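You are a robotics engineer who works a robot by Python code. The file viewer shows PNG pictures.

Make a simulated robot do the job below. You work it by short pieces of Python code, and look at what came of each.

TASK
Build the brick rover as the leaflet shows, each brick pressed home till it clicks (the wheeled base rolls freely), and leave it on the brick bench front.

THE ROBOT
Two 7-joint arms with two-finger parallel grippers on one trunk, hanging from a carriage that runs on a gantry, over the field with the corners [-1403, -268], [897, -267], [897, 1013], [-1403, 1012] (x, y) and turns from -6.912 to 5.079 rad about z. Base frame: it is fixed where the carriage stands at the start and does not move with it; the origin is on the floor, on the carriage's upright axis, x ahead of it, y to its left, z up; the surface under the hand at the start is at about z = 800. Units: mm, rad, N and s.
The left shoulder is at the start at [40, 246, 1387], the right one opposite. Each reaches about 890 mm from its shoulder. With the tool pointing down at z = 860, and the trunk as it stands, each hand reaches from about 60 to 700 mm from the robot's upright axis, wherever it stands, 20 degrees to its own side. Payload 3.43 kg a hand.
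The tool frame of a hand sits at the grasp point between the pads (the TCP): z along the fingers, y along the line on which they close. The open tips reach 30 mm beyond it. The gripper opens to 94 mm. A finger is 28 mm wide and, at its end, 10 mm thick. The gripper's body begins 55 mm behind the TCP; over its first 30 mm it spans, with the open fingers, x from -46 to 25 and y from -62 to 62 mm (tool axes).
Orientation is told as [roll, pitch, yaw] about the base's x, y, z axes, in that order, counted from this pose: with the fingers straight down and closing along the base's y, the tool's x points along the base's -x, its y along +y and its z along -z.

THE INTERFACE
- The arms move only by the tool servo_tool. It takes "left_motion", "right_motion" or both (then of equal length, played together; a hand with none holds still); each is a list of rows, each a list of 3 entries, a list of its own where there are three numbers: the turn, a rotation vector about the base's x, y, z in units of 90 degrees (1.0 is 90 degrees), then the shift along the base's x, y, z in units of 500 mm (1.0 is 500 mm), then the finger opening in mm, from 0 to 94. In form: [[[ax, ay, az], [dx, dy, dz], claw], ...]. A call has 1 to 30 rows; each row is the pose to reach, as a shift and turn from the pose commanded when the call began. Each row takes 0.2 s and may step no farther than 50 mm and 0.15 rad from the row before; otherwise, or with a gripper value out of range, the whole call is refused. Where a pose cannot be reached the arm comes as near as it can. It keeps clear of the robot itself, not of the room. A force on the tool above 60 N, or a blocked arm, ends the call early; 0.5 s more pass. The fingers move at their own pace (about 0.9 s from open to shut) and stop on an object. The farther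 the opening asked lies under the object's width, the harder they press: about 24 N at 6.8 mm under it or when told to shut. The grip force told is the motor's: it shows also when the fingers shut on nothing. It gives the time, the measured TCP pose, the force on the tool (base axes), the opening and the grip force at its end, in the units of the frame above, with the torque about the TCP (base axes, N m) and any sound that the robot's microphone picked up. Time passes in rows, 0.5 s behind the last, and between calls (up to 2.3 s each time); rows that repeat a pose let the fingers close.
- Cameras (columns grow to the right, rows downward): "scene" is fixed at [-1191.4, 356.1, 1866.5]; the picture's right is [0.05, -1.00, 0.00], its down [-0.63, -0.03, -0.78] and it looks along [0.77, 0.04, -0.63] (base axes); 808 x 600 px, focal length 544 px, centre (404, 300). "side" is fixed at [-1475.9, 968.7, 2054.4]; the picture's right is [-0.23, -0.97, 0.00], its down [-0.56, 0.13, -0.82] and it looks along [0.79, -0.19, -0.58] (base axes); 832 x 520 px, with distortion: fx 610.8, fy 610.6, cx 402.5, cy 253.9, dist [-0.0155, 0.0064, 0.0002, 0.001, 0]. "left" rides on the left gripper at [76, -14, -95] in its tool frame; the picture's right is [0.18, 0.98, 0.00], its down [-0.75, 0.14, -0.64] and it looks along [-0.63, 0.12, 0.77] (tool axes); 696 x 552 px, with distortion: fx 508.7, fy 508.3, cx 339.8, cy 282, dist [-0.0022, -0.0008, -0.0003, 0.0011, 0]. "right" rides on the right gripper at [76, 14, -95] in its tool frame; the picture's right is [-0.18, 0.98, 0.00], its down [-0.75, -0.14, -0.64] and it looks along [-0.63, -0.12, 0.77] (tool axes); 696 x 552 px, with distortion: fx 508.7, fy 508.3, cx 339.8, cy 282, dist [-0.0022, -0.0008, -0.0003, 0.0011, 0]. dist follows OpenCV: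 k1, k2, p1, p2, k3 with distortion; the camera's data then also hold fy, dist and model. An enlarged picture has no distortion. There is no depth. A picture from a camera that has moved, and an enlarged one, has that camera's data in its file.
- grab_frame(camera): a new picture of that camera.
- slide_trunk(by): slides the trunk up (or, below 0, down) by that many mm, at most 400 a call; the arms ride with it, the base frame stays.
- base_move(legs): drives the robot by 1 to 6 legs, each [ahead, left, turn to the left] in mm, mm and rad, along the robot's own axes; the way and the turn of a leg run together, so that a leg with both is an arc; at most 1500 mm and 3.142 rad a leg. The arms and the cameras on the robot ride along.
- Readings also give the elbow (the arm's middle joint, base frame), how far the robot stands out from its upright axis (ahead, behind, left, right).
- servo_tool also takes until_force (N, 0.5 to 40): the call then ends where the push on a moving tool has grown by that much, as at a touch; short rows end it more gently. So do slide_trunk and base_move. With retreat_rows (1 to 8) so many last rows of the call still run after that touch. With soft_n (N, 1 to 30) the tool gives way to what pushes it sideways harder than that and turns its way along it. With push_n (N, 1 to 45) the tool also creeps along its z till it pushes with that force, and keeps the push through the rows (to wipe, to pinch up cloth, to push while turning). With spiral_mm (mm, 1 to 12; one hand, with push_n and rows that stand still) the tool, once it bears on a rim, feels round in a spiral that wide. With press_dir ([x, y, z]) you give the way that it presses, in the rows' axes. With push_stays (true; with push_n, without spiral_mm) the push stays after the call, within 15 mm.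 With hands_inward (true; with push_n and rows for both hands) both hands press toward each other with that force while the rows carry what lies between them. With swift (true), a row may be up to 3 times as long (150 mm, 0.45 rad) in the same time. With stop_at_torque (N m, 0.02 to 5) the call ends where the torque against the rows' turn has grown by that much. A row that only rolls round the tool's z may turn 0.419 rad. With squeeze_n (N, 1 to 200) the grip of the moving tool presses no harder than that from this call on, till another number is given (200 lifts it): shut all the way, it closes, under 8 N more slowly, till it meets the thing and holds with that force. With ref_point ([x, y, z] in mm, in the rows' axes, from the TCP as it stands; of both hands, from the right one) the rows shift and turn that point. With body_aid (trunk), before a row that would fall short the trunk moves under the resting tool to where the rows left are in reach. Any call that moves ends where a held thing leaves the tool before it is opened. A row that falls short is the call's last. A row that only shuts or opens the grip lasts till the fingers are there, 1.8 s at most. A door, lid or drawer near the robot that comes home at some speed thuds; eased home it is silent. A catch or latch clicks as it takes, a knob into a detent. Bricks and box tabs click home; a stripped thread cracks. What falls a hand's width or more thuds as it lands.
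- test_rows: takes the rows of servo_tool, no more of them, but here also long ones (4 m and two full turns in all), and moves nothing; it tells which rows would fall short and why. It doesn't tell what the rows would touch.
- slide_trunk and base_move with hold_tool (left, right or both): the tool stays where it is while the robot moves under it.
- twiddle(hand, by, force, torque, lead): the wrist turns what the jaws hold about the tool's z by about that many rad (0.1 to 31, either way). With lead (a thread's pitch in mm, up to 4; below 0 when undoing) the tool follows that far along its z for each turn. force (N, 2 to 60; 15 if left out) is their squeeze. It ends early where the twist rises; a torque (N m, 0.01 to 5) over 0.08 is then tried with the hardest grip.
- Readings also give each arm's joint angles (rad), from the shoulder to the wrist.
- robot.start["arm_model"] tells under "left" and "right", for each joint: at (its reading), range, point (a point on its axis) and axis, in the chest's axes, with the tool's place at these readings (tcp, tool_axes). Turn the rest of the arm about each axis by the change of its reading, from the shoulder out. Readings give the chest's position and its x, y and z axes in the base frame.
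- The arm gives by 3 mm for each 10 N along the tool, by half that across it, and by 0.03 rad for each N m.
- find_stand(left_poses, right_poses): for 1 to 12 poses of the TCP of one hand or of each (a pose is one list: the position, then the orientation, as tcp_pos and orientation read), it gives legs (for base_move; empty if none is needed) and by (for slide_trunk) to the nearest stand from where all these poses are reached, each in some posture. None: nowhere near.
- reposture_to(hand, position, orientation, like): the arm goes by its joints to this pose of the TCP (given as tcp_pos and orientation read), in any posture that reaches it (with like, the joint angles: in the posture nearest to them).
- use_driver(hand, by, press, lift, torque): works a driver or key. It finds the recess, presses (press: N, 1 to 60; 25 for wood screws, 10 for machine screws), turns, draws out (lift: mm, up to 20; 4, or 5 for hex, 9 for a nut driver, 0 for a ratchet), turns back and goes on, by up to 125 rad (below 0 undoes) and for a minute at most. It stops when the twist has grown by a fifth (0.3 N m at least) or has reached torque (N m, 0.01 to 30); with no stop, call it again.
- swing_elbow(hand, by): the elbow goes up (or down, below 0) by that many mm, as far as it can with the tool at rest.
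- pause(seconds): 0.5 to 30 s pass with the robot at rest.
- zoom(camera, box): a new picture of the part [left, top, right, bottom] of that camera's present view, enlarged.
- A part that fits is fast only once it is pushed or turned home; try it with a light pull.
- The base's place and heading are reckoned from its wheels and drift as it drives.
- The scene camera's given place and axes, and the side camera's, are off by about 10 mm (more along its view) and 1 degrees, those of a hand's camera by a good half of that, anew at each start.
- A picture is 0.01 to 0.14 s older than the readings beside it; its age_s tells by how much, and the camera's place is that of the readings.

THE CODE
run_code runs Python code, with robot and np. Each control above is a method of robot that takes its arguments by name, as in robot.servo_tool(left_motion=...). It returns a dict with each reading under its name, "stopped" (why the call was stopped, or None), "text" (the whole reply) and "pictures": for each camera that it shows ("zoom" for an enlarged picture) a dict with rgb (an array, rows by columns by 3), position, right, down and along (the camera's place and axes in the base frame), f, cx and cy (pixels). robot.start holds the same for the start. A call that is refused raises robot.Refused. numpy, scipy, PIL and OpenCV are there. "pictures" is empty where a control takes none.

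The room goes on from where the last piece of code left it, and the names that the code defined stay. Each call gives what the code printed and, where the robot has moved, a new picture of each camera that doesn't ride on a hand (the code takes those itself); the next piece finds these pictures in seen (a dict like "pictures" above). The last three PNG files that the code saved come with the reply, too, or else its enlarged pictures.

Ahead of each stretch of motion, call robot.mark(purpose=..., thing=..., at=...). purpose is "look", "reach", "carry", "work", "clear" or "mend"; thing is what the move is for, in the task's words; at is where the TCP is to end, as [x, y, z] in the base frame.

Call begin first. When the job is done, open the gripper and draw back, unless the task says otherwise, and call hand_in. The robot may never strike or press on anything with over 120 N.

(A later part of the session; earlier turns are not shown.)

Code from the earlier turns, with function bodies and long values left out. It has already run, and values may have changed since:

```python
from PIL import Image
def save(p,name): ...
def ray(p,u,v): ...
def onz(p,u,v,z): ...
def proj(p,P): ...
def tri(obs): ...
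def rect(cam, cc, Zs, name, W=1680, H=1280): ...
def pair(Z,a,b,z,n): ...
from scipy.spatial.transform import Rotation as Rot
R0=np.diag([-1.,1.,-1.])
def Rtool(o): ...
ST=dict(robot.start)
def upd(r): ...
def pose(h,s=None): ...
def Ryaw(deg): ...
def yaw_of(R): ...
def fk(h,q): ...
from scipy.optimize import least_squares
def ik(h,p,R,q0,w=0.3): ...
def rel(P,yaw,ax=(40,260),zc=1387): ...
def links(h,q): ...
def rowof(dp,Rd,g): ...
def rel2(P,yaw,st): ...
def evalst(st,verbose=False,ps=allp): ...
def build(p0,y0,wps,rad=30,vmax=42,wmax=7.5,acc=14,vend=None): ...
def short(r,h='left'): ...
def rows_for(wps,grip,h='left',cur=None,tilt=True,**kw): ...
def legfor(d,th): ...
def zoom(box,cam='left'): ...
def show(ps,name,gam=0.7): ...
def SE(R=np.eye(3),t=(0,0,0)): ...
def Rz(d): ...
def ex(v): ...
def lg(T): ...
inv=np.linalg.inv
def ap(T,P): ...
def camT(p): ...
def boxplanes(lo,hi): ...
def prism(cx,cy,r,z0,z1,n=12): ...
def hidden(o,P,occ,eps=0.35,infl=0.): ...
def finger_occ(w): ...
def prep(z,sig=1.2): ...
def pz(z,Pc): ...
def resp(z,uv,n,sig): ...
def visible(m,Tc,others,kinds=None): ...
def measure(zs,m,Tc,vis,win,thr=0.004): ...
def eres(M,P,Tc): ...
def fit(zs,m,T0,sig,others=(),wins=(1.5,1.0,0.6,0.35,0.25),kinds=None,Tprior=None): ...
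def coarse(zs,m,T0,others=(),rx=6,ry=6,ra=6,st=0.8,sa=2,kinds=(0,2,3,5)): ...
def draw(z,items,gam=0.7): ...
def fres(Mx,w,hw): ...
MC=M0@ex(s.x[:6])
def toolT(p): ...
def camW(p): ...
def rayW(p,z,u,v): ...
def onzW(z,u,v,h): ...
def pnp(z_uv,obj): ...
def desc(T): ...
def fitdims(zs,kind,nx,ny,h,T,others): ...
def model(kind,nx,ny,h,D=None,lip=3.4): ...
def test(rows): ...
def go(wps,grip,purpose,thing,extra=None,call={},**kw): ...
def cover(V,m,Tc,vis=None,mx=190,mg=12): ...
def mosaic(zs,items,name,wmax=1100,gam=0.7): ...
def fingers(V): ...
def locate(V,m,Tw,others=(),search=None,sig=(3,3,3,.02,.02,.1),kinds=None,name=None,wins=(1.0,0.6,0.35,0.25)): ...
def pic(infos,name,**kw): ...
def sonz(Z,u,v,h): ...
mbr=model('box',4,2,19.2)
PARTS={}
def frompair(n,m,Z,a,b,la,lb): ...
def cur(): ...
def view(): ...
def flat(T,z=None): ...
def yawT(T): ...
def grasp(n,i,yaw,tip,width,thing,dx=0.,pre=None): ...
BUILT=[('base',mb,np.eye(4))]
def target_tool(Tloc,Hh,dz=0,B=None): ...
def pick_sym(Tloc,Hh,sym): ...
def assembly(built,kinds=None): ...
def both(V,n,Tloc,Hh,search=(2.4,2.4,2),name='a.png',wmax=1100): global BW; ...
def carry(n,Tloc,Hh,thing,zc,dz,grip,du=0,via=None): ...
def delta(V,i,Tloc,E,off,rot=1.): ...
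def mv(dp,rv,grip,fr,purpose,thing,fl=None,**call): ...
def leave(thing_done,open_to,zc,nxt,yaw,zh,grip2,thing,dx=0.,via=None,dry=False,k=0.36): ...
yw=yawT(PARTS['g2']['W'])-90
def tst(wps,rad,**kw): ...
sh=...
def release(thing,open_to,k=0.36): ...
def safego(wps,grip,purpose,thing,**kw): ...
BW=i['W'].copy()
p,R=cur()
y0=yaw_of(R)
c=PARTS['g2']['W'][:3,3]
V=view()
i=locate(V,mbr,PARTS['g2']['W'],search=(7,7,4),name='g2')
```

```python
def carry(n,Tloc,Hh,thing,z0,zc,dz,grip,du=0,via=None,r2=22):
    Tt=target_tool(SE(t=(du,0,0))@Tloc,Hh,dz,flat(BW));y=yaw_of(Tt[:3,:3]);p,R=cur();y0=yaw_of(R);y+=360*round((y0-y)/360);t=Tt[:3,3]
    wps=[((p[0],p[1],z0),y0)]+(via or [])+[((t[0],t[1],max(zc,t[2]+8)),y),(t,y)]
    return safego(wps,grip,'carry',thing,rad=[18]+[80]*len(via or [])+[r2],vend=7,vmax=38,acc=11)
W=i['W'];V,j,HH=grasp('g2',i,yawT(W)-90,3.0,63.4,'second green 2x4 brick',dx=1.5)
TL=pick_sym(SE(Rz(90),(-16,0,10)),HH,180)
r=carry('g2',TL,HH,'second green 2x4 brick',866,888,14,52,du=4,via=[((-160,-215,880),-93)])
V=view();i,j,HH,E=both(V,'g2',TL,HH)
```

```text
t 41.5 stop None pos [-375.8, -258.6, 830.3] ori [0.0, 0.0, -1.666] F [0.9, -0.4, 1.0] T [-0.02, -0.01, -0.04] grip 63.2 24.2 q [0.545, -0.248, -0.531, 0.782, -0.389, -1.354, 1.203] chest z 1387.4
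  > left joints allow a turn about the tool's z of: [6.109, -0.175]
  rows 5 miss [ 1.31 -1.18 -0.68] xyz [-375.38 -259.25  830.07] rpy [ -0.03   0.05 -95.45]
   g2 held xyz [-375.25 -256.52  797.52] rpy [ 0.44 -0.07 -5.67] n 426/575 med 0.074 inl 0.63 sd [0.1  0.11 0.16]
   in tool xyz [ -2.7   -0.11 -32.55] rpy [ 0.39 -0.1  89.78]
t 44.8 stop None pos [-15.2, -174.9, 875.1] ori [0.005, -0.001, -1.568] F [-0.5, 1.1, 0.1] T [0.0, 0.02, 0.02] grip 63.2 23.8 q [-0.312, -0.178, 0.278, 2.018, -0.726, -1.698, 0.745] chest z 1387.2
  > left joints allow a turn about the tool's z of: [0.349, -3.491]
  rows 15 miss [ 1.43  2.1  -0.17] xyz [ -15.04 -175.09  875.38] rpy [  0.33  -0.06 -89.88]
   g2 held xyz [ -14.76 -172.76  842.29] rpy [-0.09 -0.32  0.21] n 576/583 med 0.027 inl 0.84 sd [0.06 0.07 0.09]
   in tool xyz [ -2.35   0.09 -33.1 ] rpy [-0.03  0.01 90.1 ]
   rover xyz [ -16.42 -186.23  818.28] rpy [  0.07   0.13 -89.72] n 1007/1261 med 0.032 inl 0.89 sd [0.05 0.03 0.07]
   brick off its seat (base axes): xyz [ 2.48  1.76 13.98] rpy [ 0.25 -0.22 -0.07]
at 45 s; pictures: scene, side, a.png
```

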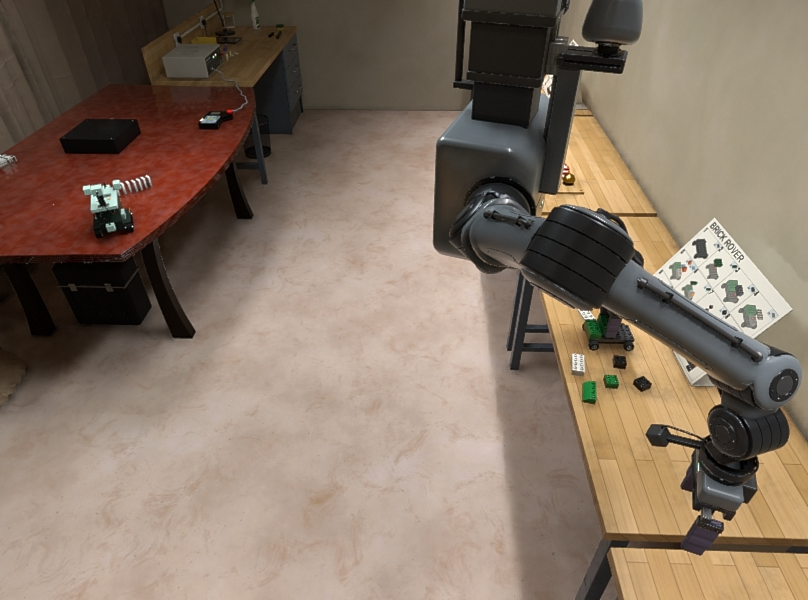

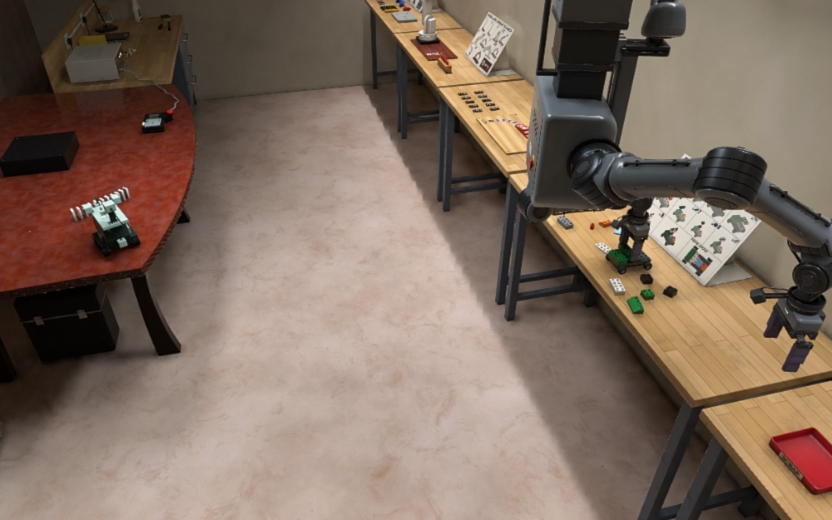

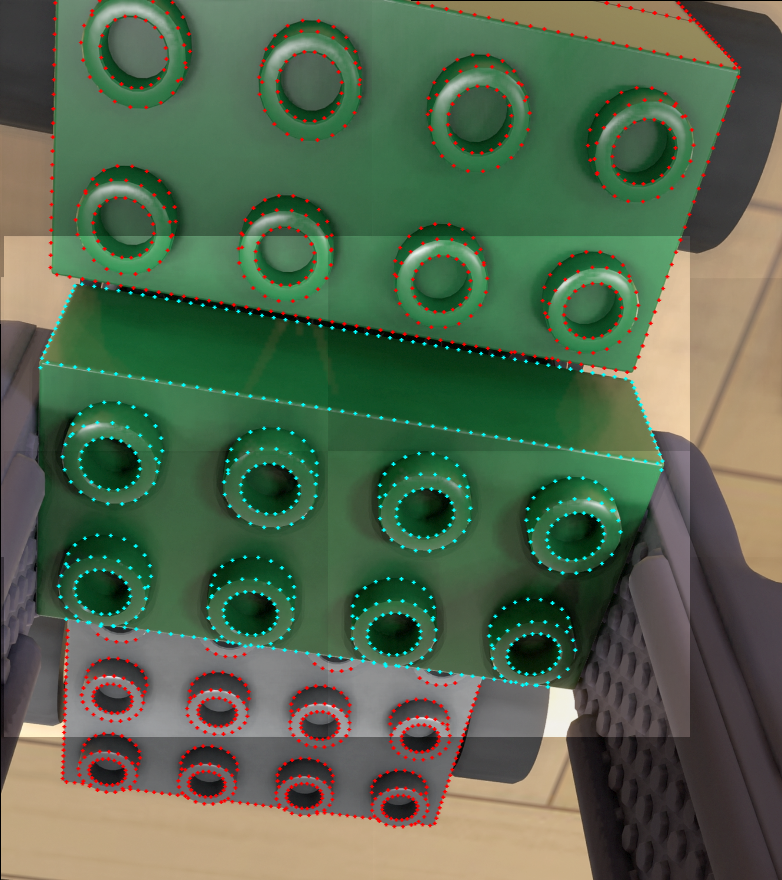

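```python
def lower(thing,grip,off=(0,0,5.7),rot=0.6):
    global BW
    BW=i['W'].copy();dp,rv=delta(V,i,TL,E,off,rot)
    return mv(dp,rv,grip,[.3,.6,.85,1],'carry',thing,fl=[.5,.9,1,1])
r=lower('second green 2x4 brick',52,(0.2,0,5.7))
V=view();i,j,HH,E=both(V,'g2',TL,HH,name=None)
```

```text
cmd [-1.67  2.22 -8.28] [0.13 0.15 0.04]
t 45.8 stop None pos [-16.6, -175.1, 868.0] ori [0.0, -0.003, -1.562] F [0.2, -1.2, -1.0] T [0.02, 0.01, -0.02] grip 63.2 24.1 q [-0.321, -0.161, 0.262, 2.0, -0.721, -1.67, 0.768] chest z 1387.3
  > left joints allow a turn about the tool's z of: [0.524, -3.491]
   g2 held xyz [ -17.52 -172.14  834.37] rpy [-0.04  0.08  0.64] n 528/583 med 0.030 inl 0.84 sd [0.07 0.11 0.11]
   in tool xyz [ -2.51   0.07 -32.94] rpy [ 0.1   0.05 90.09]
   rover xyz [ -16.77 -187.04  818.13] rpy [ -0.07   0.06 -89.68] n 1130/1338 med 0.031 inl 0.90 sd [0.04 0.02 0.05]
   brick off its seat (base axes): xyz [ 1.08 -0.69  6.22] rpy [-0.01 -0.1   0.32]
at 46 s; pictures: scene, side, 273_zoom.png, 274_zoom.png, 275_zoom.png
```

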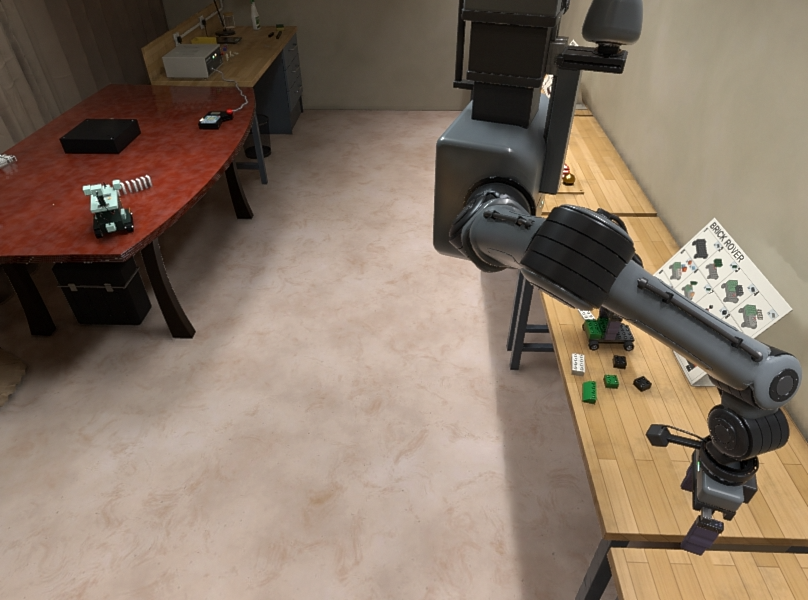

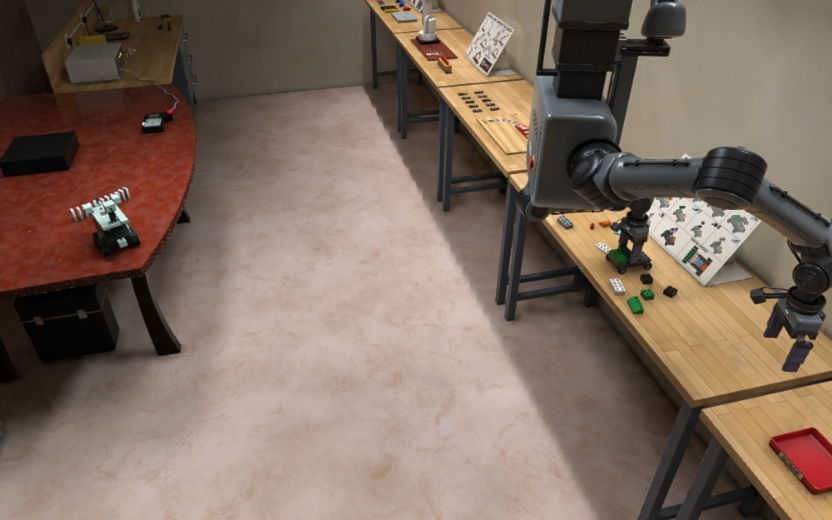

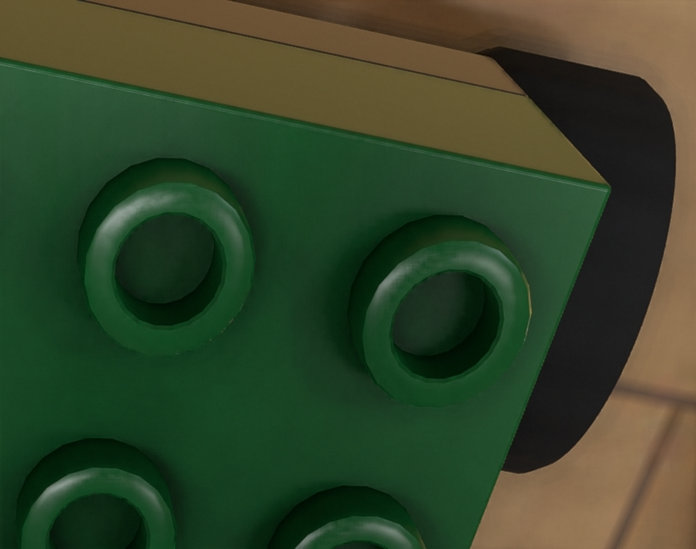

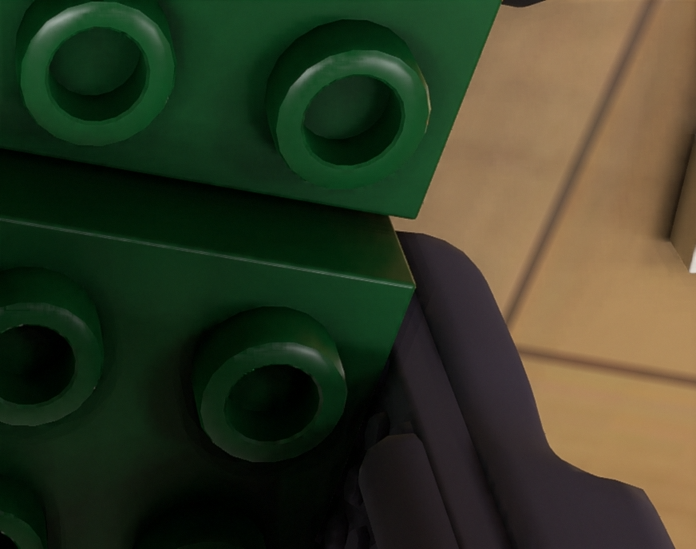

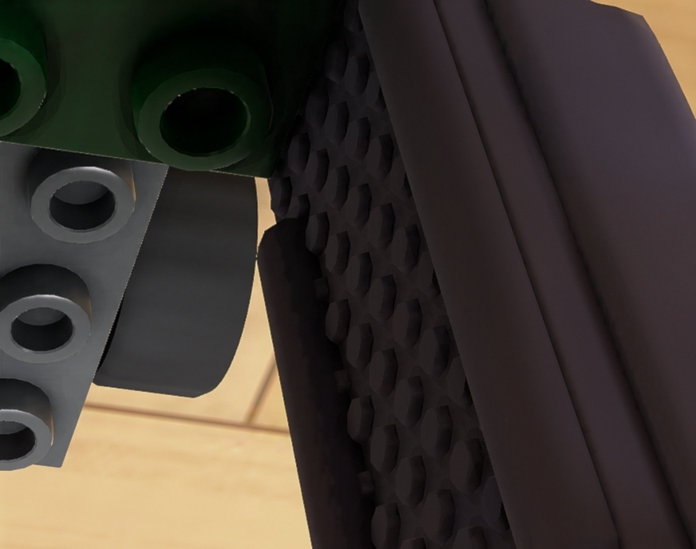

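```python
def engage(thing,grip,off=(0,0,0.8),rot=0.6):
    global BW
    BW=i['W'].copy();dp,rv=delta(V,i,TL,E,off,rot)
    return mv(dp,rv,grip,[.1,.35,.7,1],'work',thing,fl=[.8,1,1,1],until_force=15)
def press(thing,grip,d,uf=30):
    n=max(3,int(np.ceil(d/1.6)))
    return mv(np.array([0,0,-d]),np.zeros(3),grip,list((np.arange(n)+1)/n)+[1],'work',thing,until_force=uf)
def entered(E): return E[2,3]<3.4 and np.hypot(E[0,3],E[1,3])<0.8
r=engage('second green 2x4 brick',52)
V=view();i,j,HH,E=both(V,'g2',TL,HH,wmax=600)
if entered(E) and 'click' not in r['text']:
    BW=i['W'].copy();r=press('second green 2x4 brick',52,10.0)
    V=view();i,j,HH,E=both(V,'g2',TL,HH,wmax=700)
```

```text
cmd [ 0.66  1.06 -5.43] [ 0.06 -0.01 -0.19]
t 46.8 stop None pos [-18.3, -173.4, 865.6] ori [0.005, -0.004, -1.562] F [-0.1, 1.3, 8.0] T [0.13, -0.23, 0.03] grip 63.2 23.7 q [-0.325, -0.148, 0.251, 1.997, -0.719, -1.663, 0.782] chest z 1387.4
  > left joints allow a turn about the tool's z of: [0.698, -3.491]
   g2 held xyz [ -17.92 -170.79  832.98] rpy [ 0.05 -0.22  0.6 ] n 535/583 med 0.029 inl 0.84 sd [0.07 0.11 0.11]
   in tool xyz [ -2.58   0.06 -32.93] rpy [ 0.23  0.06 90.08]
   rover xyz [ -17.08 -186.61  818.66] rpy [  0.05  -0.01 -89.74] n 1029/1293 med 0.031 inl 0.88 sd [0.06 0.03 0.07]
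   brick off its seat (base axes): xyz [ 0.18 -0.75  4.32] rpy [0.17 0.06 0.34]
at 47 s; pictures: scene, side, a.png
```

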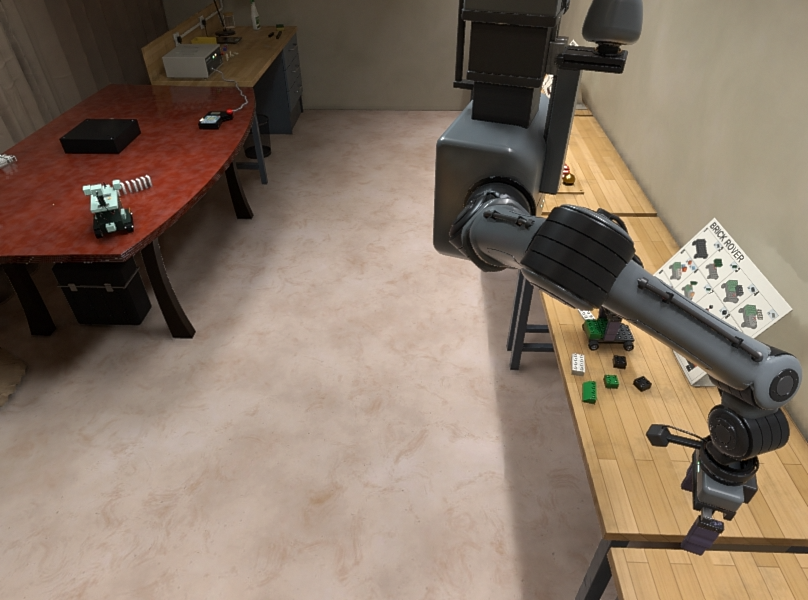

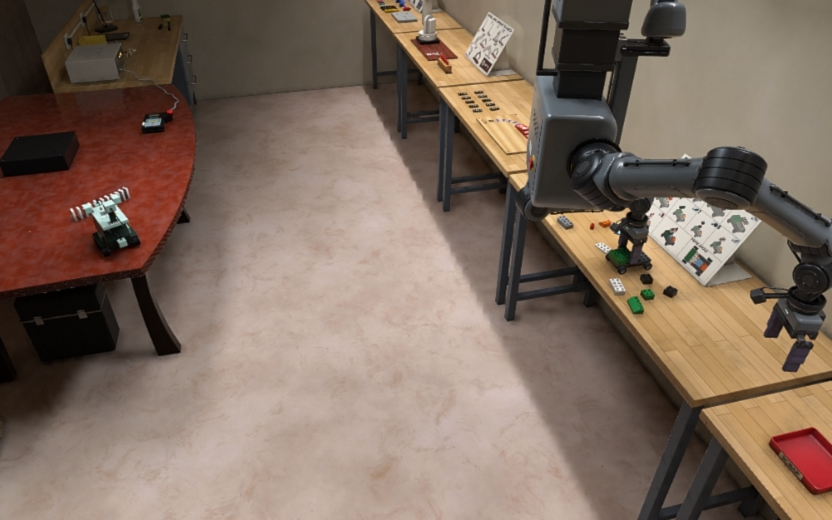

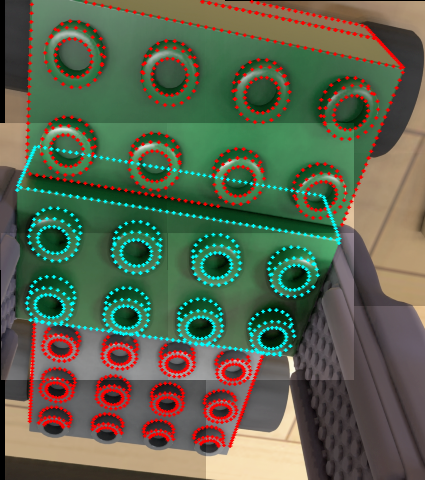

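```python
def both(V,n,Tloc,Hh,search=(2.4,2.4,2),name='a.png',wmax=600):
    m=PARTS[n]['m'];A=assembly(BUILT)
    Tj=inv(MC)@Hh
    i=locate(V,A,flat(BW),others=[(Tj,m['occ'],1.2)],search=search,sig=(3,3,3,.01,.01,.05),name='rover')
    j=locate(V,m,V['H']@Hh,others=[(i['Tc'],A['occ'],0.)],sig=(2,.3,2,.004,.01,.004) if m['kind']!='round' else (2,.3,2,.003,.02,1e-4),name=n+' held');Hn=MC@j['Tc']
    print('   in tool',desc(SE(R0)@Hn))
    E=inv(i['Tc']@SE(t=Tloc[:3,3]))@j['Tc']@SE(Tloc[:3,:3].T)
    print('   OFF SEAT:',desc(E))
    if name: pic([i,j],name,wmax=wmax)
    return i,j,Hn,E
def nudge(thing,grip,extra=0.8,dz=0.,rot=0.7):
    global BW
    BW=i['W'].copy();e=E[:2,3];o=-e/np.linalg.norm(e)*extra
    dp,rv=delta(V,i,TL,E,(o[0],o[1],E[2,3]+dz),rot)
    return mv(dp,rv,grip,[.3,.55,.8,1,1],'work',thing)
r=nudge('second green 2x4 brick',52)
V=view();i,j,HH,E=both(V,'g2',TL,HH)
if entered(E) and 'click' not in r['text']:
    BW=i['W'].copy();r=press('second green 2x4 brick',52,10.0)
    V=view();i,j,HH,E=both(V,'g2',TL,HH,wmax=700)
```

```text
cmd [1.59 0.4  0.  ] [-0.04  0.12 -0.24]
t 48.0 stop None pos [-16.4, -173.0, 866.0] ori [-0.004, -0.005, -1.568] F [-1.7, 0.1, 6.3] T [0.04, -0.09, 0.1] grip 63.2 23.8 q [-0.326, -0.157, 0.264, 1.997, -0.724, -1.656, 0.763] chest z 1387.2
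  > left joints allow a turn about the tool's z of: [0.698, -3.491]
   rover xyz [ -17.08 -186.76  819.51] rpy [  0.03   0.08 -89.79] n 1056/1242 med 0.027 inl 0.87 sd [0.04 0.02 0.05]
   g2 held xyz [ -17.12 -170.66  832.56] rpy [0.06 0.27 0.19] n 502/513 med 0.030 inl 0.86 sd [0.07 0.11 0.11]
   in tool xyz [ -2.61   0.06 -32.92] rpy [ 0.29  0.05 90.09]
   OFF SEAT: xyz [-0.11  0.03  3.02] rpy [-0.3  -0.02 -0.02]
  cmd [  0.   0. -10.] [0. 0. 0.]
t 49.8 stop None pos [-16.6, -175.8, 861.7] ori [-0.001, -0.009, -1.568] F [-2.1, -0.6, 26.4] T [0.14, -0.15, 0.06] grip 63.2 23.6 q [-0.325, -0.141, 0.253, 1.983, -0.719, -1.642, 0.775] chest z 1387.2
  > left joints allow a turn about the tool's z of: [1.222, -3.491]
  > heard: click
   rover xyz [ -16.85 -189.64  819.2 ] rpy [  0.12   0.02 -89.79] n 971/1199 med 0.025 inl 0.92 sd [0.04 0.02 0.05]
   g2 held xyz [ -16.89 -173.83  829.06] rpy [-0.04  0.05  0.19] n 499/510 med 0.030 inl 0.82 sd [0.07 0.11 0.12]
   in tool xyz [ -2.52   0.06 -32.78] rpy [ 0.49 -0.02 90.07]
   OFF SEAT: xyz [ 0.18  0.04 -0.15] rpy [-0.17 -0.07 -0.03]
at 50 s; pictures: scene, side, a.png
```

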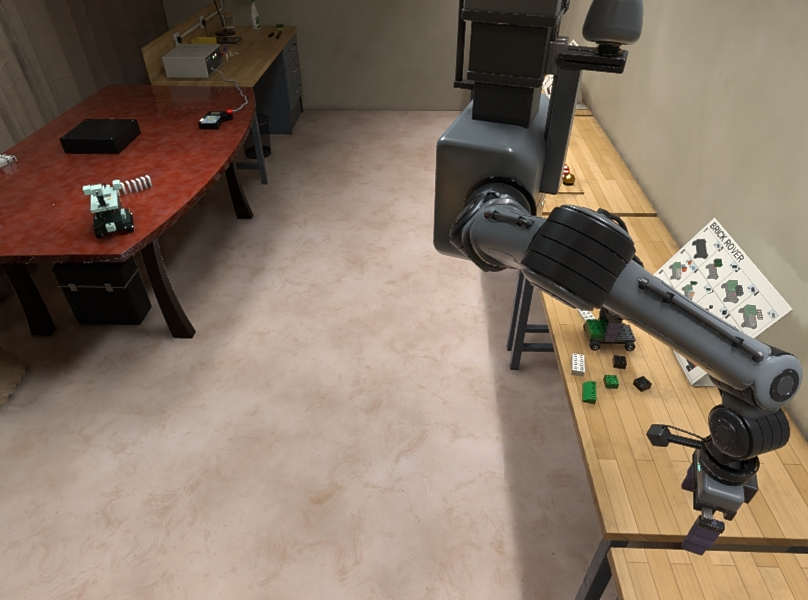

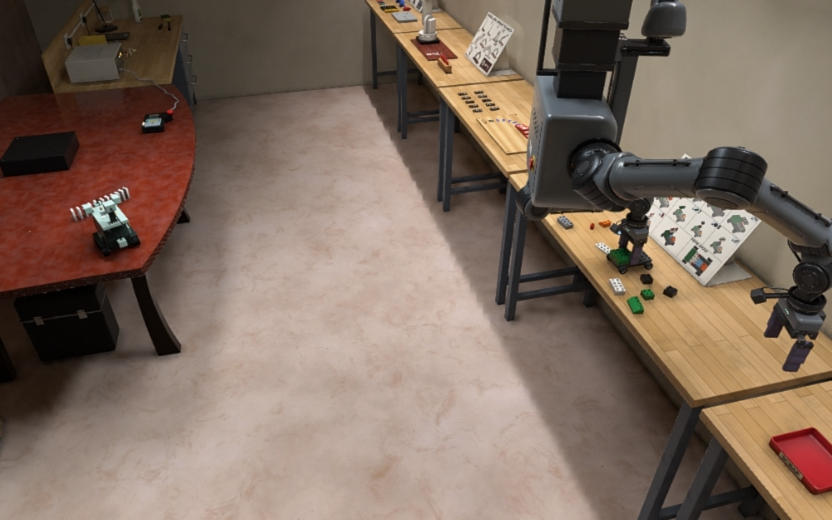

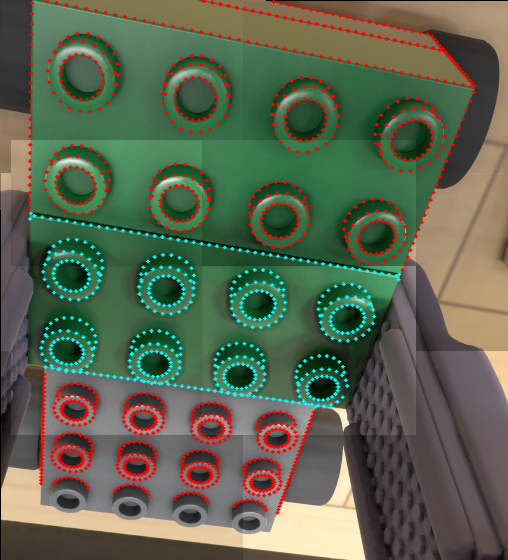

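```python
def relook():
    global BW
    V=view();i=locate(V,assembly(BUILT),flat(BW),search=(4.8,1.6,0),name='rover');BW=i['W'].copy();return V,i
def approach(n,yaws,zc,zh,g0,g1,thing,dx=0.,via=None,search=(5,5,4),**kw):
    p,R=cur();y0=yaw_of(R)
    for yw in yaws:
        c=PARTS[n]['W'][:3,3]+Rz(yw)[:,0]*dx
        wps=[((p[0],p[1],zc),y0)]+(via or [])+[((c[0],c[1],zh+22),yw),((c[0],c[1],zh),yw)]
        k=dict(rad=[14]+[80]*len(via or [])+[20],acc=11,vend=8,vmax=38);gf=lambda f:g0+(g1-g0)*min(1,max(0,(f-0.25)*2.5))
        tx=test(rows_for(wps,gf,cur=(p,R),**k))
        if tx.startswith('every row'): break
        print(yw,tx[:200])
    else: raise SystemExit
    r=go(wps,gf,'reach',thing,**k)
    V=view();i=locate(V,PARTS[n]['m'],PARTS[n]['W'],search=search,name=n,**kw);pic([i],'a.png',wmax=500)
    return V,i,yw
BW=i['W'].copy();BUILT.append(('g2',mbr,TL))
release('second green 2x4 brick',76);V,i=relook()
yy=yawT(PARTS['grey']['W'])
V,i,yw=approach('grey',[yy-180,yy],895,858,76,48,'grey 2x4 brick')
```

```text
t 51.0 stop None pos [-16.2, -171.3, 861.4] ori [-0.002, 0.001, -1.57] F [0.4, 0.0, 0.4] T [0.01, 0.03, -0.02] grip 76.0 0.1 q [-0.326, -0.154, 0.264, 1.988, -0.719, -1.653, 0.759] chest z 1387.5
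  > left joints allow a turn about the tool's z of: [0.698, -3.491]
  released at [ -16.2 -171.9  862.1] from [ -16.9 -176.   861.9]
   rover xyz [ -16.94 -185.58  819.29] rpy [ -0.     0.13 -90.03] n 1706/1814 med 0.041 inl 0.88 sd [0.03 0.02 0.04]
t 57.1 stop None pos [271.4, -89.5, 859.7] ori [-0.002, -0.003, -3.035] F [0.3, -0.3, -0.2] T [-0.02, 0.01, 0.01] grip 48.4 0.0 q [-0.255, -0.236, 0.909, 1.965, 0.812, -1.655, -2.864] chest z 1387.7
  > left joints allow a turn about the tool's z of: [0.0, -6.109]
  rows 16 miss [ 1.7  -0.41  1.19] xyz [271.4  -89.34 859.19] rpy [  -0.15   -0.13 -173.95]
   grey xyz [269.35 -88.42 797.35] rpy [-0.01 -0.16  6.21] n 591/610 med 0.037 inl 0.85 sd [0.11 0.08 0.14]
at 57 s; pictures: scene, side, a.png
```

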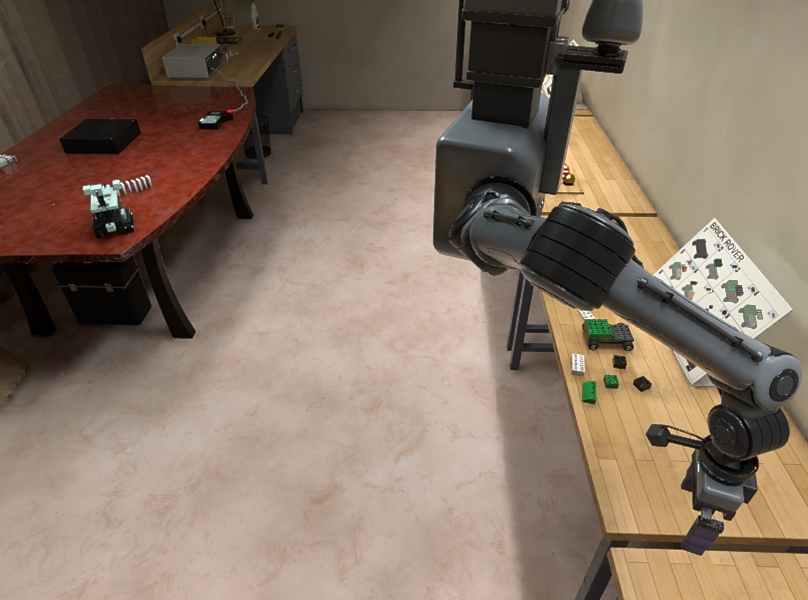

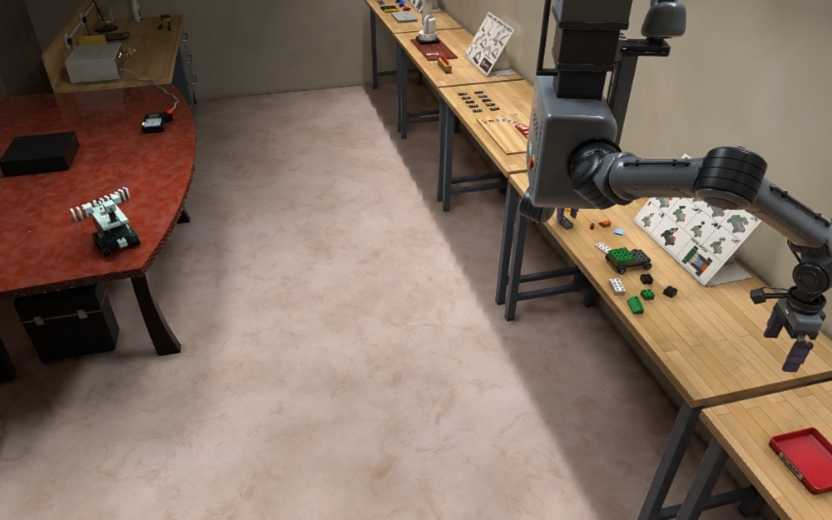

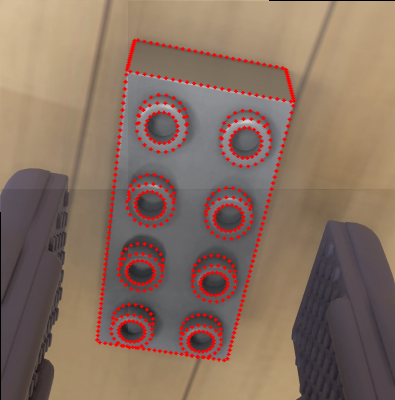

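```python
def grasp(n,i,yaw,tip,width,thing,dx=0.,pre=None):
    W=i['W'];f=Rz(yaw)[:,0];c=W[:3,3]+f*dx;c[2]+=30+tip
    y0=yaw_of(cur()[1]);yaw+=360*round((y0-yaw)/360);assert abs(yaw-y0)<8
    g0=ST['left_grip_width'];pre=pre or g0
    r=go([(c,yaw)],pre,'reach',thing,extra=[max(0,width-11)],vmax=16,acc=8,vend=6)
    m=PARTS[n]['m']
    V=view();j=locate(V,m,W,search=(2.4,2.4,0 if m['kind']=='round' else 2),name=n+' held',sig=(3,3,3,.01,.01,1e-4 if m['kind']=='round' else .05));Hh=MC@j['Tc'];print('   in tool',desc(SE(R0)@Hh))
    assert abs(r['left_grip_width']-width)<2.5 and r['left_grip_force']>15
    return V,j,Hh
W=i['W'];V,j,HH=grasp('grey',i,yawT(W)-180,6.5,31.4,'grey 2x4 brick')
TL=pick_sym(SE(Rz(0),(32,0,10)),HH,180)
r=carry('grey',TL,HH,'grey 2x4 brick',885,902,14,20,du=4)
V=view();i,j,HH,E=both(V,'grey',TL,HH)
```

```text
t 58.0 stop None pos [268.1, -89.1, 852.4] ori [-0.002, -0.003, -3.035] F [-0.6, 0.5, 0.2] T [0.03, 0.01, -0.01] grip 48.4 0.1 q [-0.239, -0.237, 0.909, 1.943, 0.86, -1.635, -2.913] chest z 1387.8
  > left hand out of reach, approached as far as the arm can: row 2 (row 2: the arm would meet the robot's body; short by 9.0 mm and 0.0 rad)
  > left joints allow a turn about the tool's z of: [0.0, -6.283]
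  rows 5 miss [-0.68 -0.84 18.41] xyz [268.68 -89.26 852.26] rpy [  -0.15   -0.15 -173.93]
   grey held xyz [267.35 -88.29 796.91] rpy [ 0.03 -0.12  6.13] n 577/610 med 0.041 inl 0.84 sd [0.11 0.07 0.13]
   in tool xyz [  1.07  -0.96 -55.35] rpy [  -0.12   -0.27 -179.94]
Traceback (most recent call last):
  File "code39", line 11, in <module>
    W=i['W'];V,j,HH=grasp('grey',i,yawT(W)-180,6.5,31.4,'grey 2x4 brick')
                    ~~~~~^^^^^^^^^^^^^^^^^^^^^^^^^^^^^^^^^^^^^^^^^^^^^^^^
  File "code39", line 9, in grasp
    assert abs(r['left_grip_width']-width)<2.5 and r['left_grip_force']>15
           ^^^^^^^^^^^^^^^^^^^^^^^^^^^^^^^^^^^^^^^^^^^^^^^^^^^^^^^^^^^^^^^
AssertionError
at 58 s; pictures: scene, side, 350_zoom.png, 351_zoom.png
```

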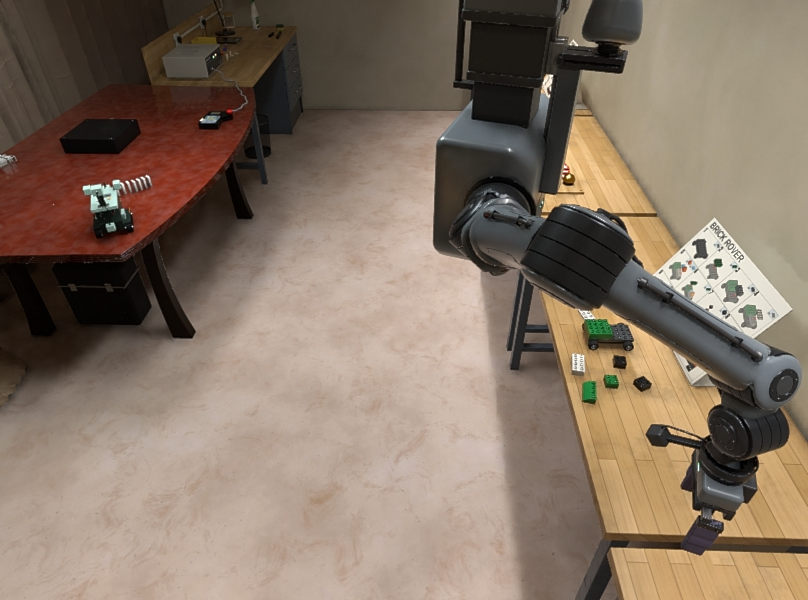

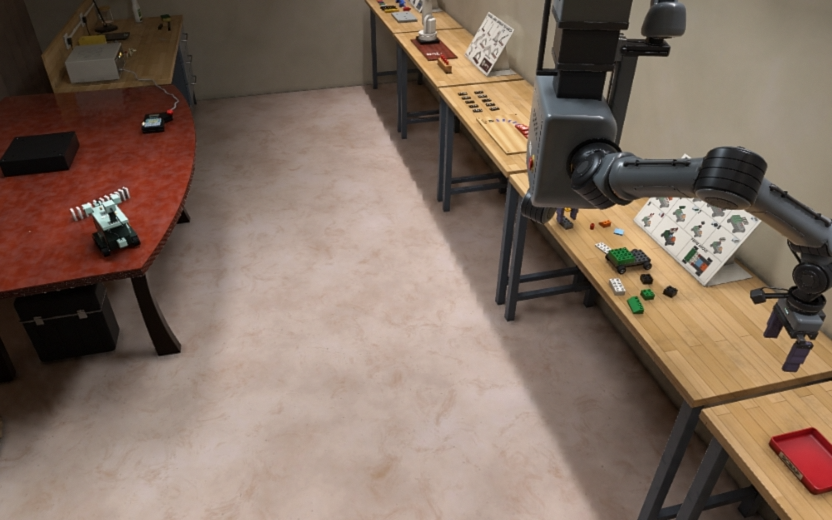

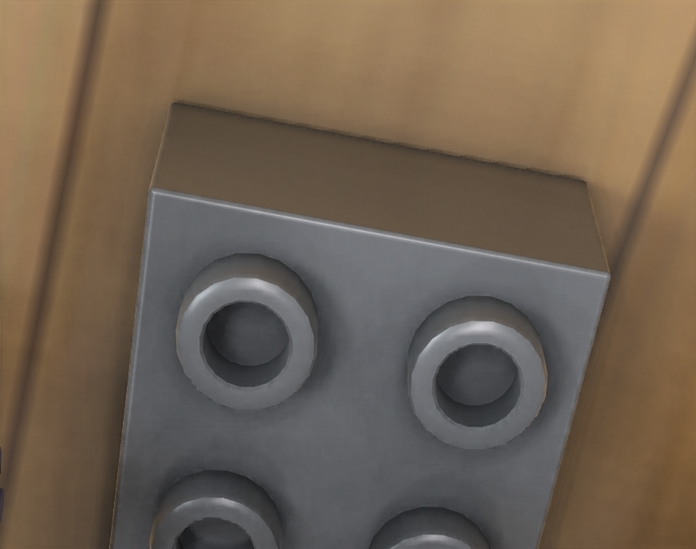

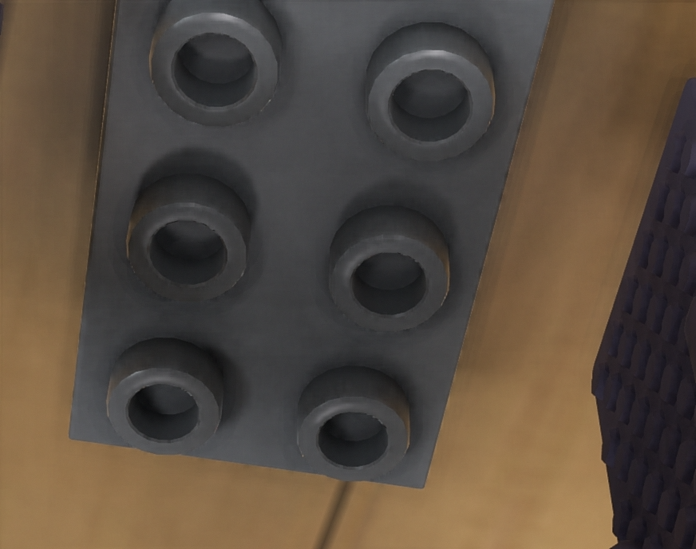

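```python
def chestT(): return SE(np.array(ST['chest axes']).T,ST['chest position'])
q=np.array(ST['left_joint angles']);CT=chestT()
print('elbow',ST['left_elbow'],'in chest',ap(inv(CT),ST['left_elbow']).round(),links('left',q)[3].round())
p0,R0_=fk('left',q)
def ikq2(p,R,q0,q2):
    def f(x):
        qq=np.r_[x[0],q2,x[1:]];pp,RR=fk('left',qq);return np.r_[pp-p,200*Rot.from_matrix(RR@R.T).as_rotvec()]
    s=least_squares(f,np.r_[q0[0],q0[2:]]);return np.r_[s.x[0],q2,s.x[1:]],s.cost
qq=q
for q2 in(-0.24,-0.15,-0.05,0.05,0.15,0.25,0.35):
    qq,c=ikq2(p0,R0_,qq,q2);print(qq.round(2),round(c,2),links('left',qq)[3].round())
Image.fromarray(np.zeros((8,8,3),np.uint8)).save('a.png')
```

```text
elbow [33.2, 155.6, 1058.3] in chest [ -20.  189. -330.] [ -21.  191. -330.]
[-0.24 -0.24  0.91  1.94  0.85 -1.63 -2.9 ] 0.0 [ -20.  190. -330.]
[-0.27 -0.15  0.8   1.9   1.2  -1.67 -3.13] 0.0 [ -30.  218. -332.]
[-0.31 -0.05  0.7   1.86  1.49 -1.74 -3.3 ] 0.0 [ -42.  249. -330.]
[-0.36  0.05  0.59  1.82  1.7  -1.82 -3.38] 0.0 [ -56.  281. -325.]
[-0.42  0.15  0.49  1.79  1.85 -1.9  -3.4 ] 0.0 [ -69.  311. -315.]
[-0.47  0.25  0.39  1.77  1.97 -1.99 -3.38] 0.0 [ -80.  342. -304.]
[-0.51  0.35  0.29  1.74  2.07 -2.08 -3.35] 0.0 [ -87.  371. -290.]
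at 58 s; pictures: a.png
```

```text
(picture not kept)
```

```python
p,R=cur()
robot.mark(purpose='reach',thing='grey 2x4 brick',at=[float(p[0]),float(p[1]),float(p[2]-18.8)])
r=upd(robot.slide_trunk(by=-18.8));short(r)
V=view();i=locate(V,mbr,flat(i['W']),search=(3.2,3.2,0),name='grey');Hh=SE(R0)@MC@i['Tc'];print('in tool',desc(Hh))
assert abs(Hh[2,3]+36.5)<1.3 and abs(Hh[1,3])<4
r=upd(robot.servo_tool(left_motion=[[[0,0,0],[0,0,0],20.]]));short(r)
V=view();j=locate(V,mbr,flat(i['W']),search=(2.4,2.4,2),name='grey held');HH=MC@j['Tc'];print('in tool',desc(SE(R0)@HH));pic([j],'a.png',wmax=400)
assert abs(r['left_grip_width']-31.4)<2
p,R=cur()
robot.mark(purpose='carry',thing='grey 2x4 brick',at=[float(p[0]),float(p[1]),float(p[2]+66)])
r=upd(robot.slide_trunk(by=66));short(r)
TL=pick_sym(SE(Rz(0),(32,0,10)),HH,180)
Tt=target_tool(SE(t=(4,0,0))@TL,HH,14,flat(BW));t=Tt[:3,3];y=yaw_of(Tt[:3,:3]);print(t,y)
wps=[((t[0],t[1],901),y),(t,y)];kw=dict(rad=[20],vend=7,vmax=38,acc=11)
print(test(rows_for(wps+[(t-[0,0,20],y)],20,cur=cur(),rad=[20,1],vend=7,vmax=38,acc=11)))
```

```text
t 58.9 stop None pos [268.9, -89.3, 833.8] ori [-0.002, -0.003, -3.035] F [0.5, -0.2, -0.1] T [0.01, 0.0, 0.02] grip 48.4 0.1 q [-0.237, -0.236, 0.909, 1.939, 0.866, -1.634, -2.92] chest z 1369.0
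   grey xyz [267.85 -88.39 797.16] rpy [ 0.11 -0.16  6.15] n 432/603 med 0.047 inl 0.77 sd [0.13 0.08 0.14]
in tool xyz [  1.16  -1.39 -36.54] rpy [   0.03   -0.29 -179.96]
t 59.7 stop None pos [269.1, -89.0, 833.9] ori [-0.002, -0.003, -3.035] F [0.4, 0.3, -0.6] T [0.01, -0.02, 0.01] grip 31.0 24.0 q [-0.237, -0.237, 0.911, 1.939, 0.866, -1.634, -2.92] chest z 1368.9
  > left joints allow a turn about the tool's z of: [0.0, -6.283]
   grey held xyz [268.26 -89.49 797.42] rpy [-0.   -0.15  6.12] n 506/524 med 0.037 inl 0.83 sd [0.1  0.09 0.11]
in tool xyz [  1.06   0.03 -36.38] rpy [  -0.08   -0.28 -180.  ]
t 61.1 stop None pos [270.4, -88.7, 899.4] ori [-0.002, -0.003, -3.035] F [-0.4, 0.0, 0.1] T [-0.01, -0.02, 0.01] grip 31.0 23.9 q [-0.243, -0.237, 0.909, 1.948, 0.848, -1.641, -2.901] chest z 1433.8
[ -16.93696614 -220.34408264  879.65971712] -90.03115035175384
every row is in reach
at 61 s; pictures: scene, side, a.png
```

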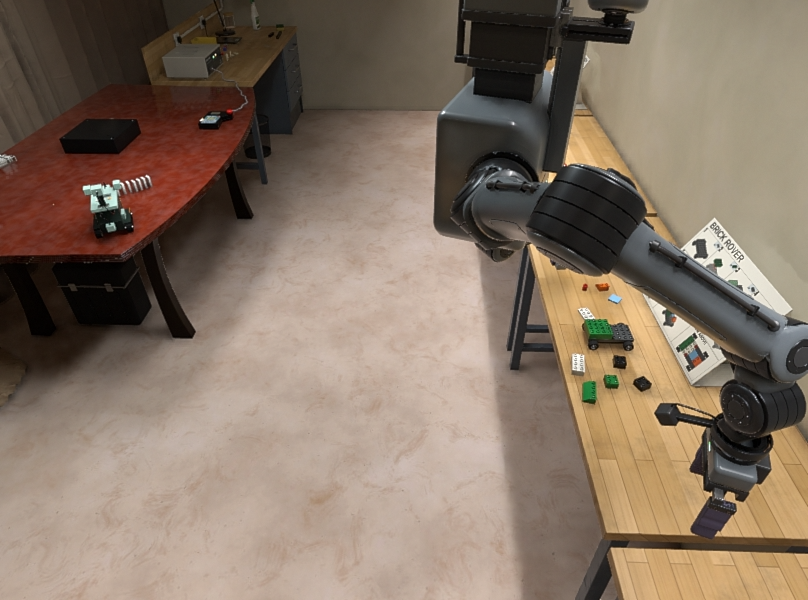

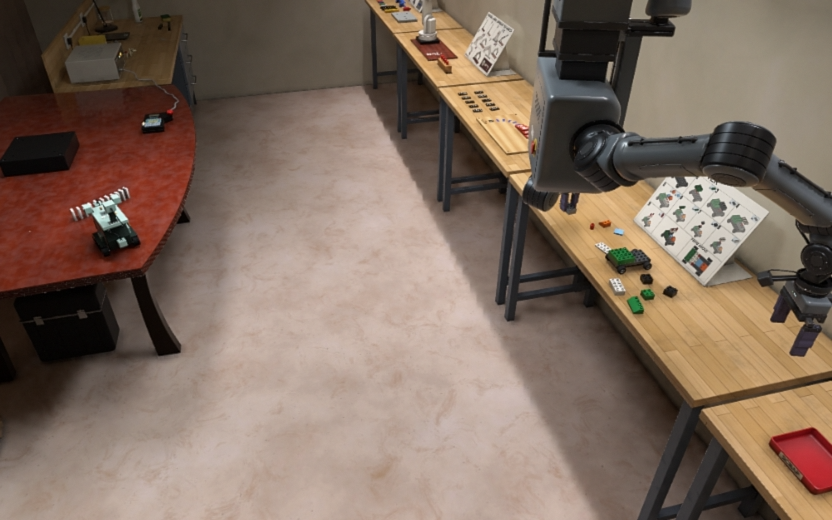

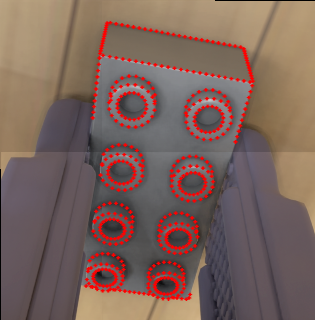

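```python
r=go(wps,20,'carry','grey 2x4 brick',**kw)
V=view();i,j,HH,E=both(V,'grey',TL,HH,search=(3.2,3.2,2))
assert np.hypot(E[0,3],E[1,3])<8 and i['inl']>0.7 and j['inl']>0.7
r=lower('grey 2x4 brick',20,(0.1,0,5.9))
V=view();i,j,HH,E=both(V,'grey',TL,HH)
```

```text
t 64.7 stop None pos [-17.6, -220.5, 880.5] ori [0.003, -0.001, -1.573] F [0.0, 0.2, 0.6] T [0.02, 0.02, 0.03] grip 31.0 23.8 q [-0.12, 0.066, -0.208, 1.716, 1.192, -1.613, -0.639] chest z 1435.6
  > left joints allow a turn about the tool's z of: [4.363, -3.84]
  rows 16 miss [-1.07 -0.09  1.09] xyz [ -18.01 -220.44  880.75] rpy [  0.1    0.05 -90.12]
   rover xyz [ -16.95 -184.75  819.29] rpy [ -0.02   0.14 -90.12] n 487/1350 med 0.046 inl 0.71 sd [0.08 0.04 0.12]
   grey held xyz [ -17.91 -221.61  844.29] rpy [-0.13 -0.22 89.89] n 510/525 med 0.039 inl 0.86 sd [0.13 0.06 0.14]
   in tool xyz [  1.2    0.04 -36.46] rpy [  -0.03   -0.17 -179.99]
   OFF SEAT: xyz [ 4.8 -0.9 15.1] rpy [0.15 0.08 0.01]
  cmd [ 0.96  4.75 -9.19] [-0.05  0.09 -0.  ]
t 65.8 stop None pos [-17.2, -215.9, 872.4] ori [0.003, 0.001, -1.573] F [0.3, 0.6, 0.0] T [0.01, -0.01, 0.01] grip 31.0 24.2 q [-0.134, 0.016, -0.159, 1.702, 1.169, -1.564, -0.67] chest z 1435.6
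  > left joints allow a turn about the tool's z of: [4.363, -3.84]
   rover xyz [ -16.78 -185.37  819.18] rpy [  0.19   0.08 -90.12] n 313/1198 med 0.058 inl 0.71 sd [0.12 0.06 0.13]
   grey held xyz [ -16.76 -216.9   835.89] rpy [-0.2  -0.42 89.89] n 464/485 med 0.032 inl 0.89 sd [0.15 0.07 0.16]
   in tool xyz [  1.01   0.04 -36.24] rpy [  -0.07   -0.32 -179.99]
   OFF SEAT: xyz [-0.49  0.13  6.75] rpy [0.01 0.34 0.01]
at 66 s; pictures: scene, side, a.png
```

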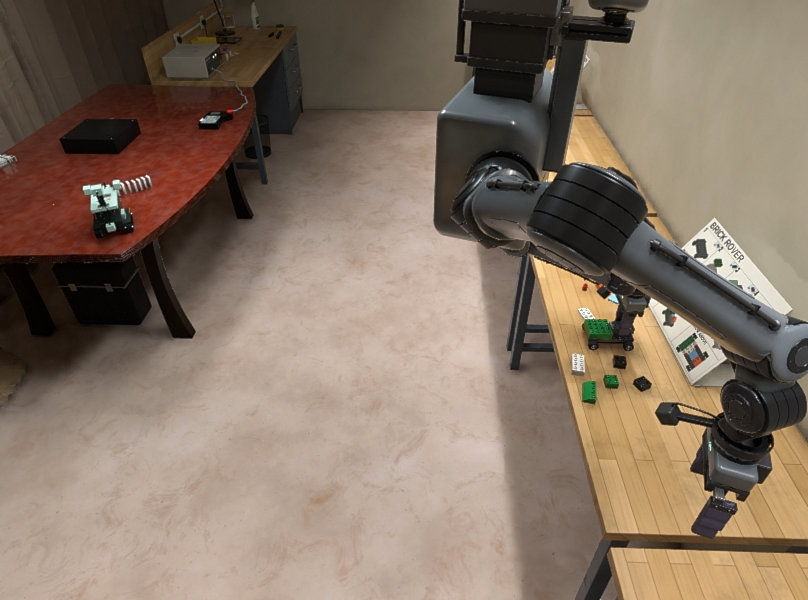

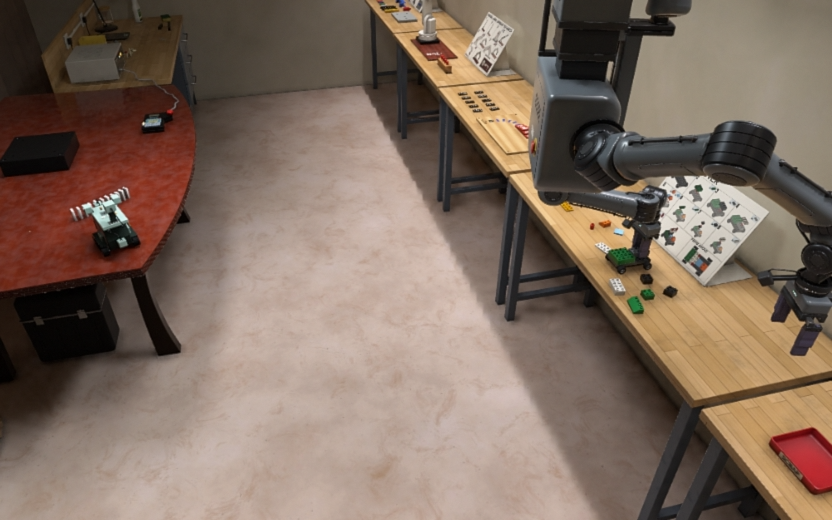

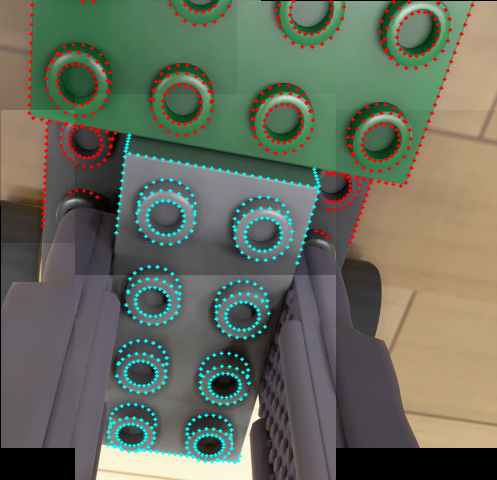

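```python
def seat(n,thing,grip,d=10.0,off=(0,0,0.8),uf=30):
    global V,i,j,HH,E,BW,r
    r=engage(thing,grip,off=off)
    V=view();i,j,HH,E=both(V,n,TL,HH)
    if 'click' in r['text']: return 'click'
    if not entered(E): return 'not entered'
    BW=i['W'].copy();r=press(thing,grip,d,uf)
    V=view();i,j,HH,E=both(V,n,TL,HH,wmax=700)
    return 'click' if 'click' in r['text'] else 'no click'
print(seat('grey','grey 2x4 brick',20))
```

```text
cmd [-0.11 -0.36 -5.95] [-0.2   0.01 -0.01]
t 66.9 stop None pos [-17.0, -218.9, 869.3] ori [-0.002, -0.002, -1.571] F [0.9, 0.3, 10.4] T [0.02, -0.06, -0.02] grip 31.0 24.1 q [-0.133, -0.009, -0.134, 1.689, 1.155, -1.541, -0.682] chest z 1435.8
  > left joints allow a turn about the tool's z of: [4.538, -4.014]
   rover xyz [ -16.48 -186.97  818.65] rpy [ -0.08   0.19 -89.98] n 426/1184 med 0.037 inl 0.77 sd [0.09 0.05 0.1 ]
   grey held xyz [ -16.5  -218.74  832.18] rpy [-0.05 -0.25 90.06] n 461/479 med 0.033 inl 0.91 sd [0.16 0.07 0.17]
   in tool xyz [  0.99   0.04 -36.23] rpy [  -0.09   -0.35 -179.98]
   OFF SEAT: xyz [-0.28 -0.05  3.63] rpy [0.13 0.07 0.04]
not entered
at 67 s; pictures: scene, side, a.png
```

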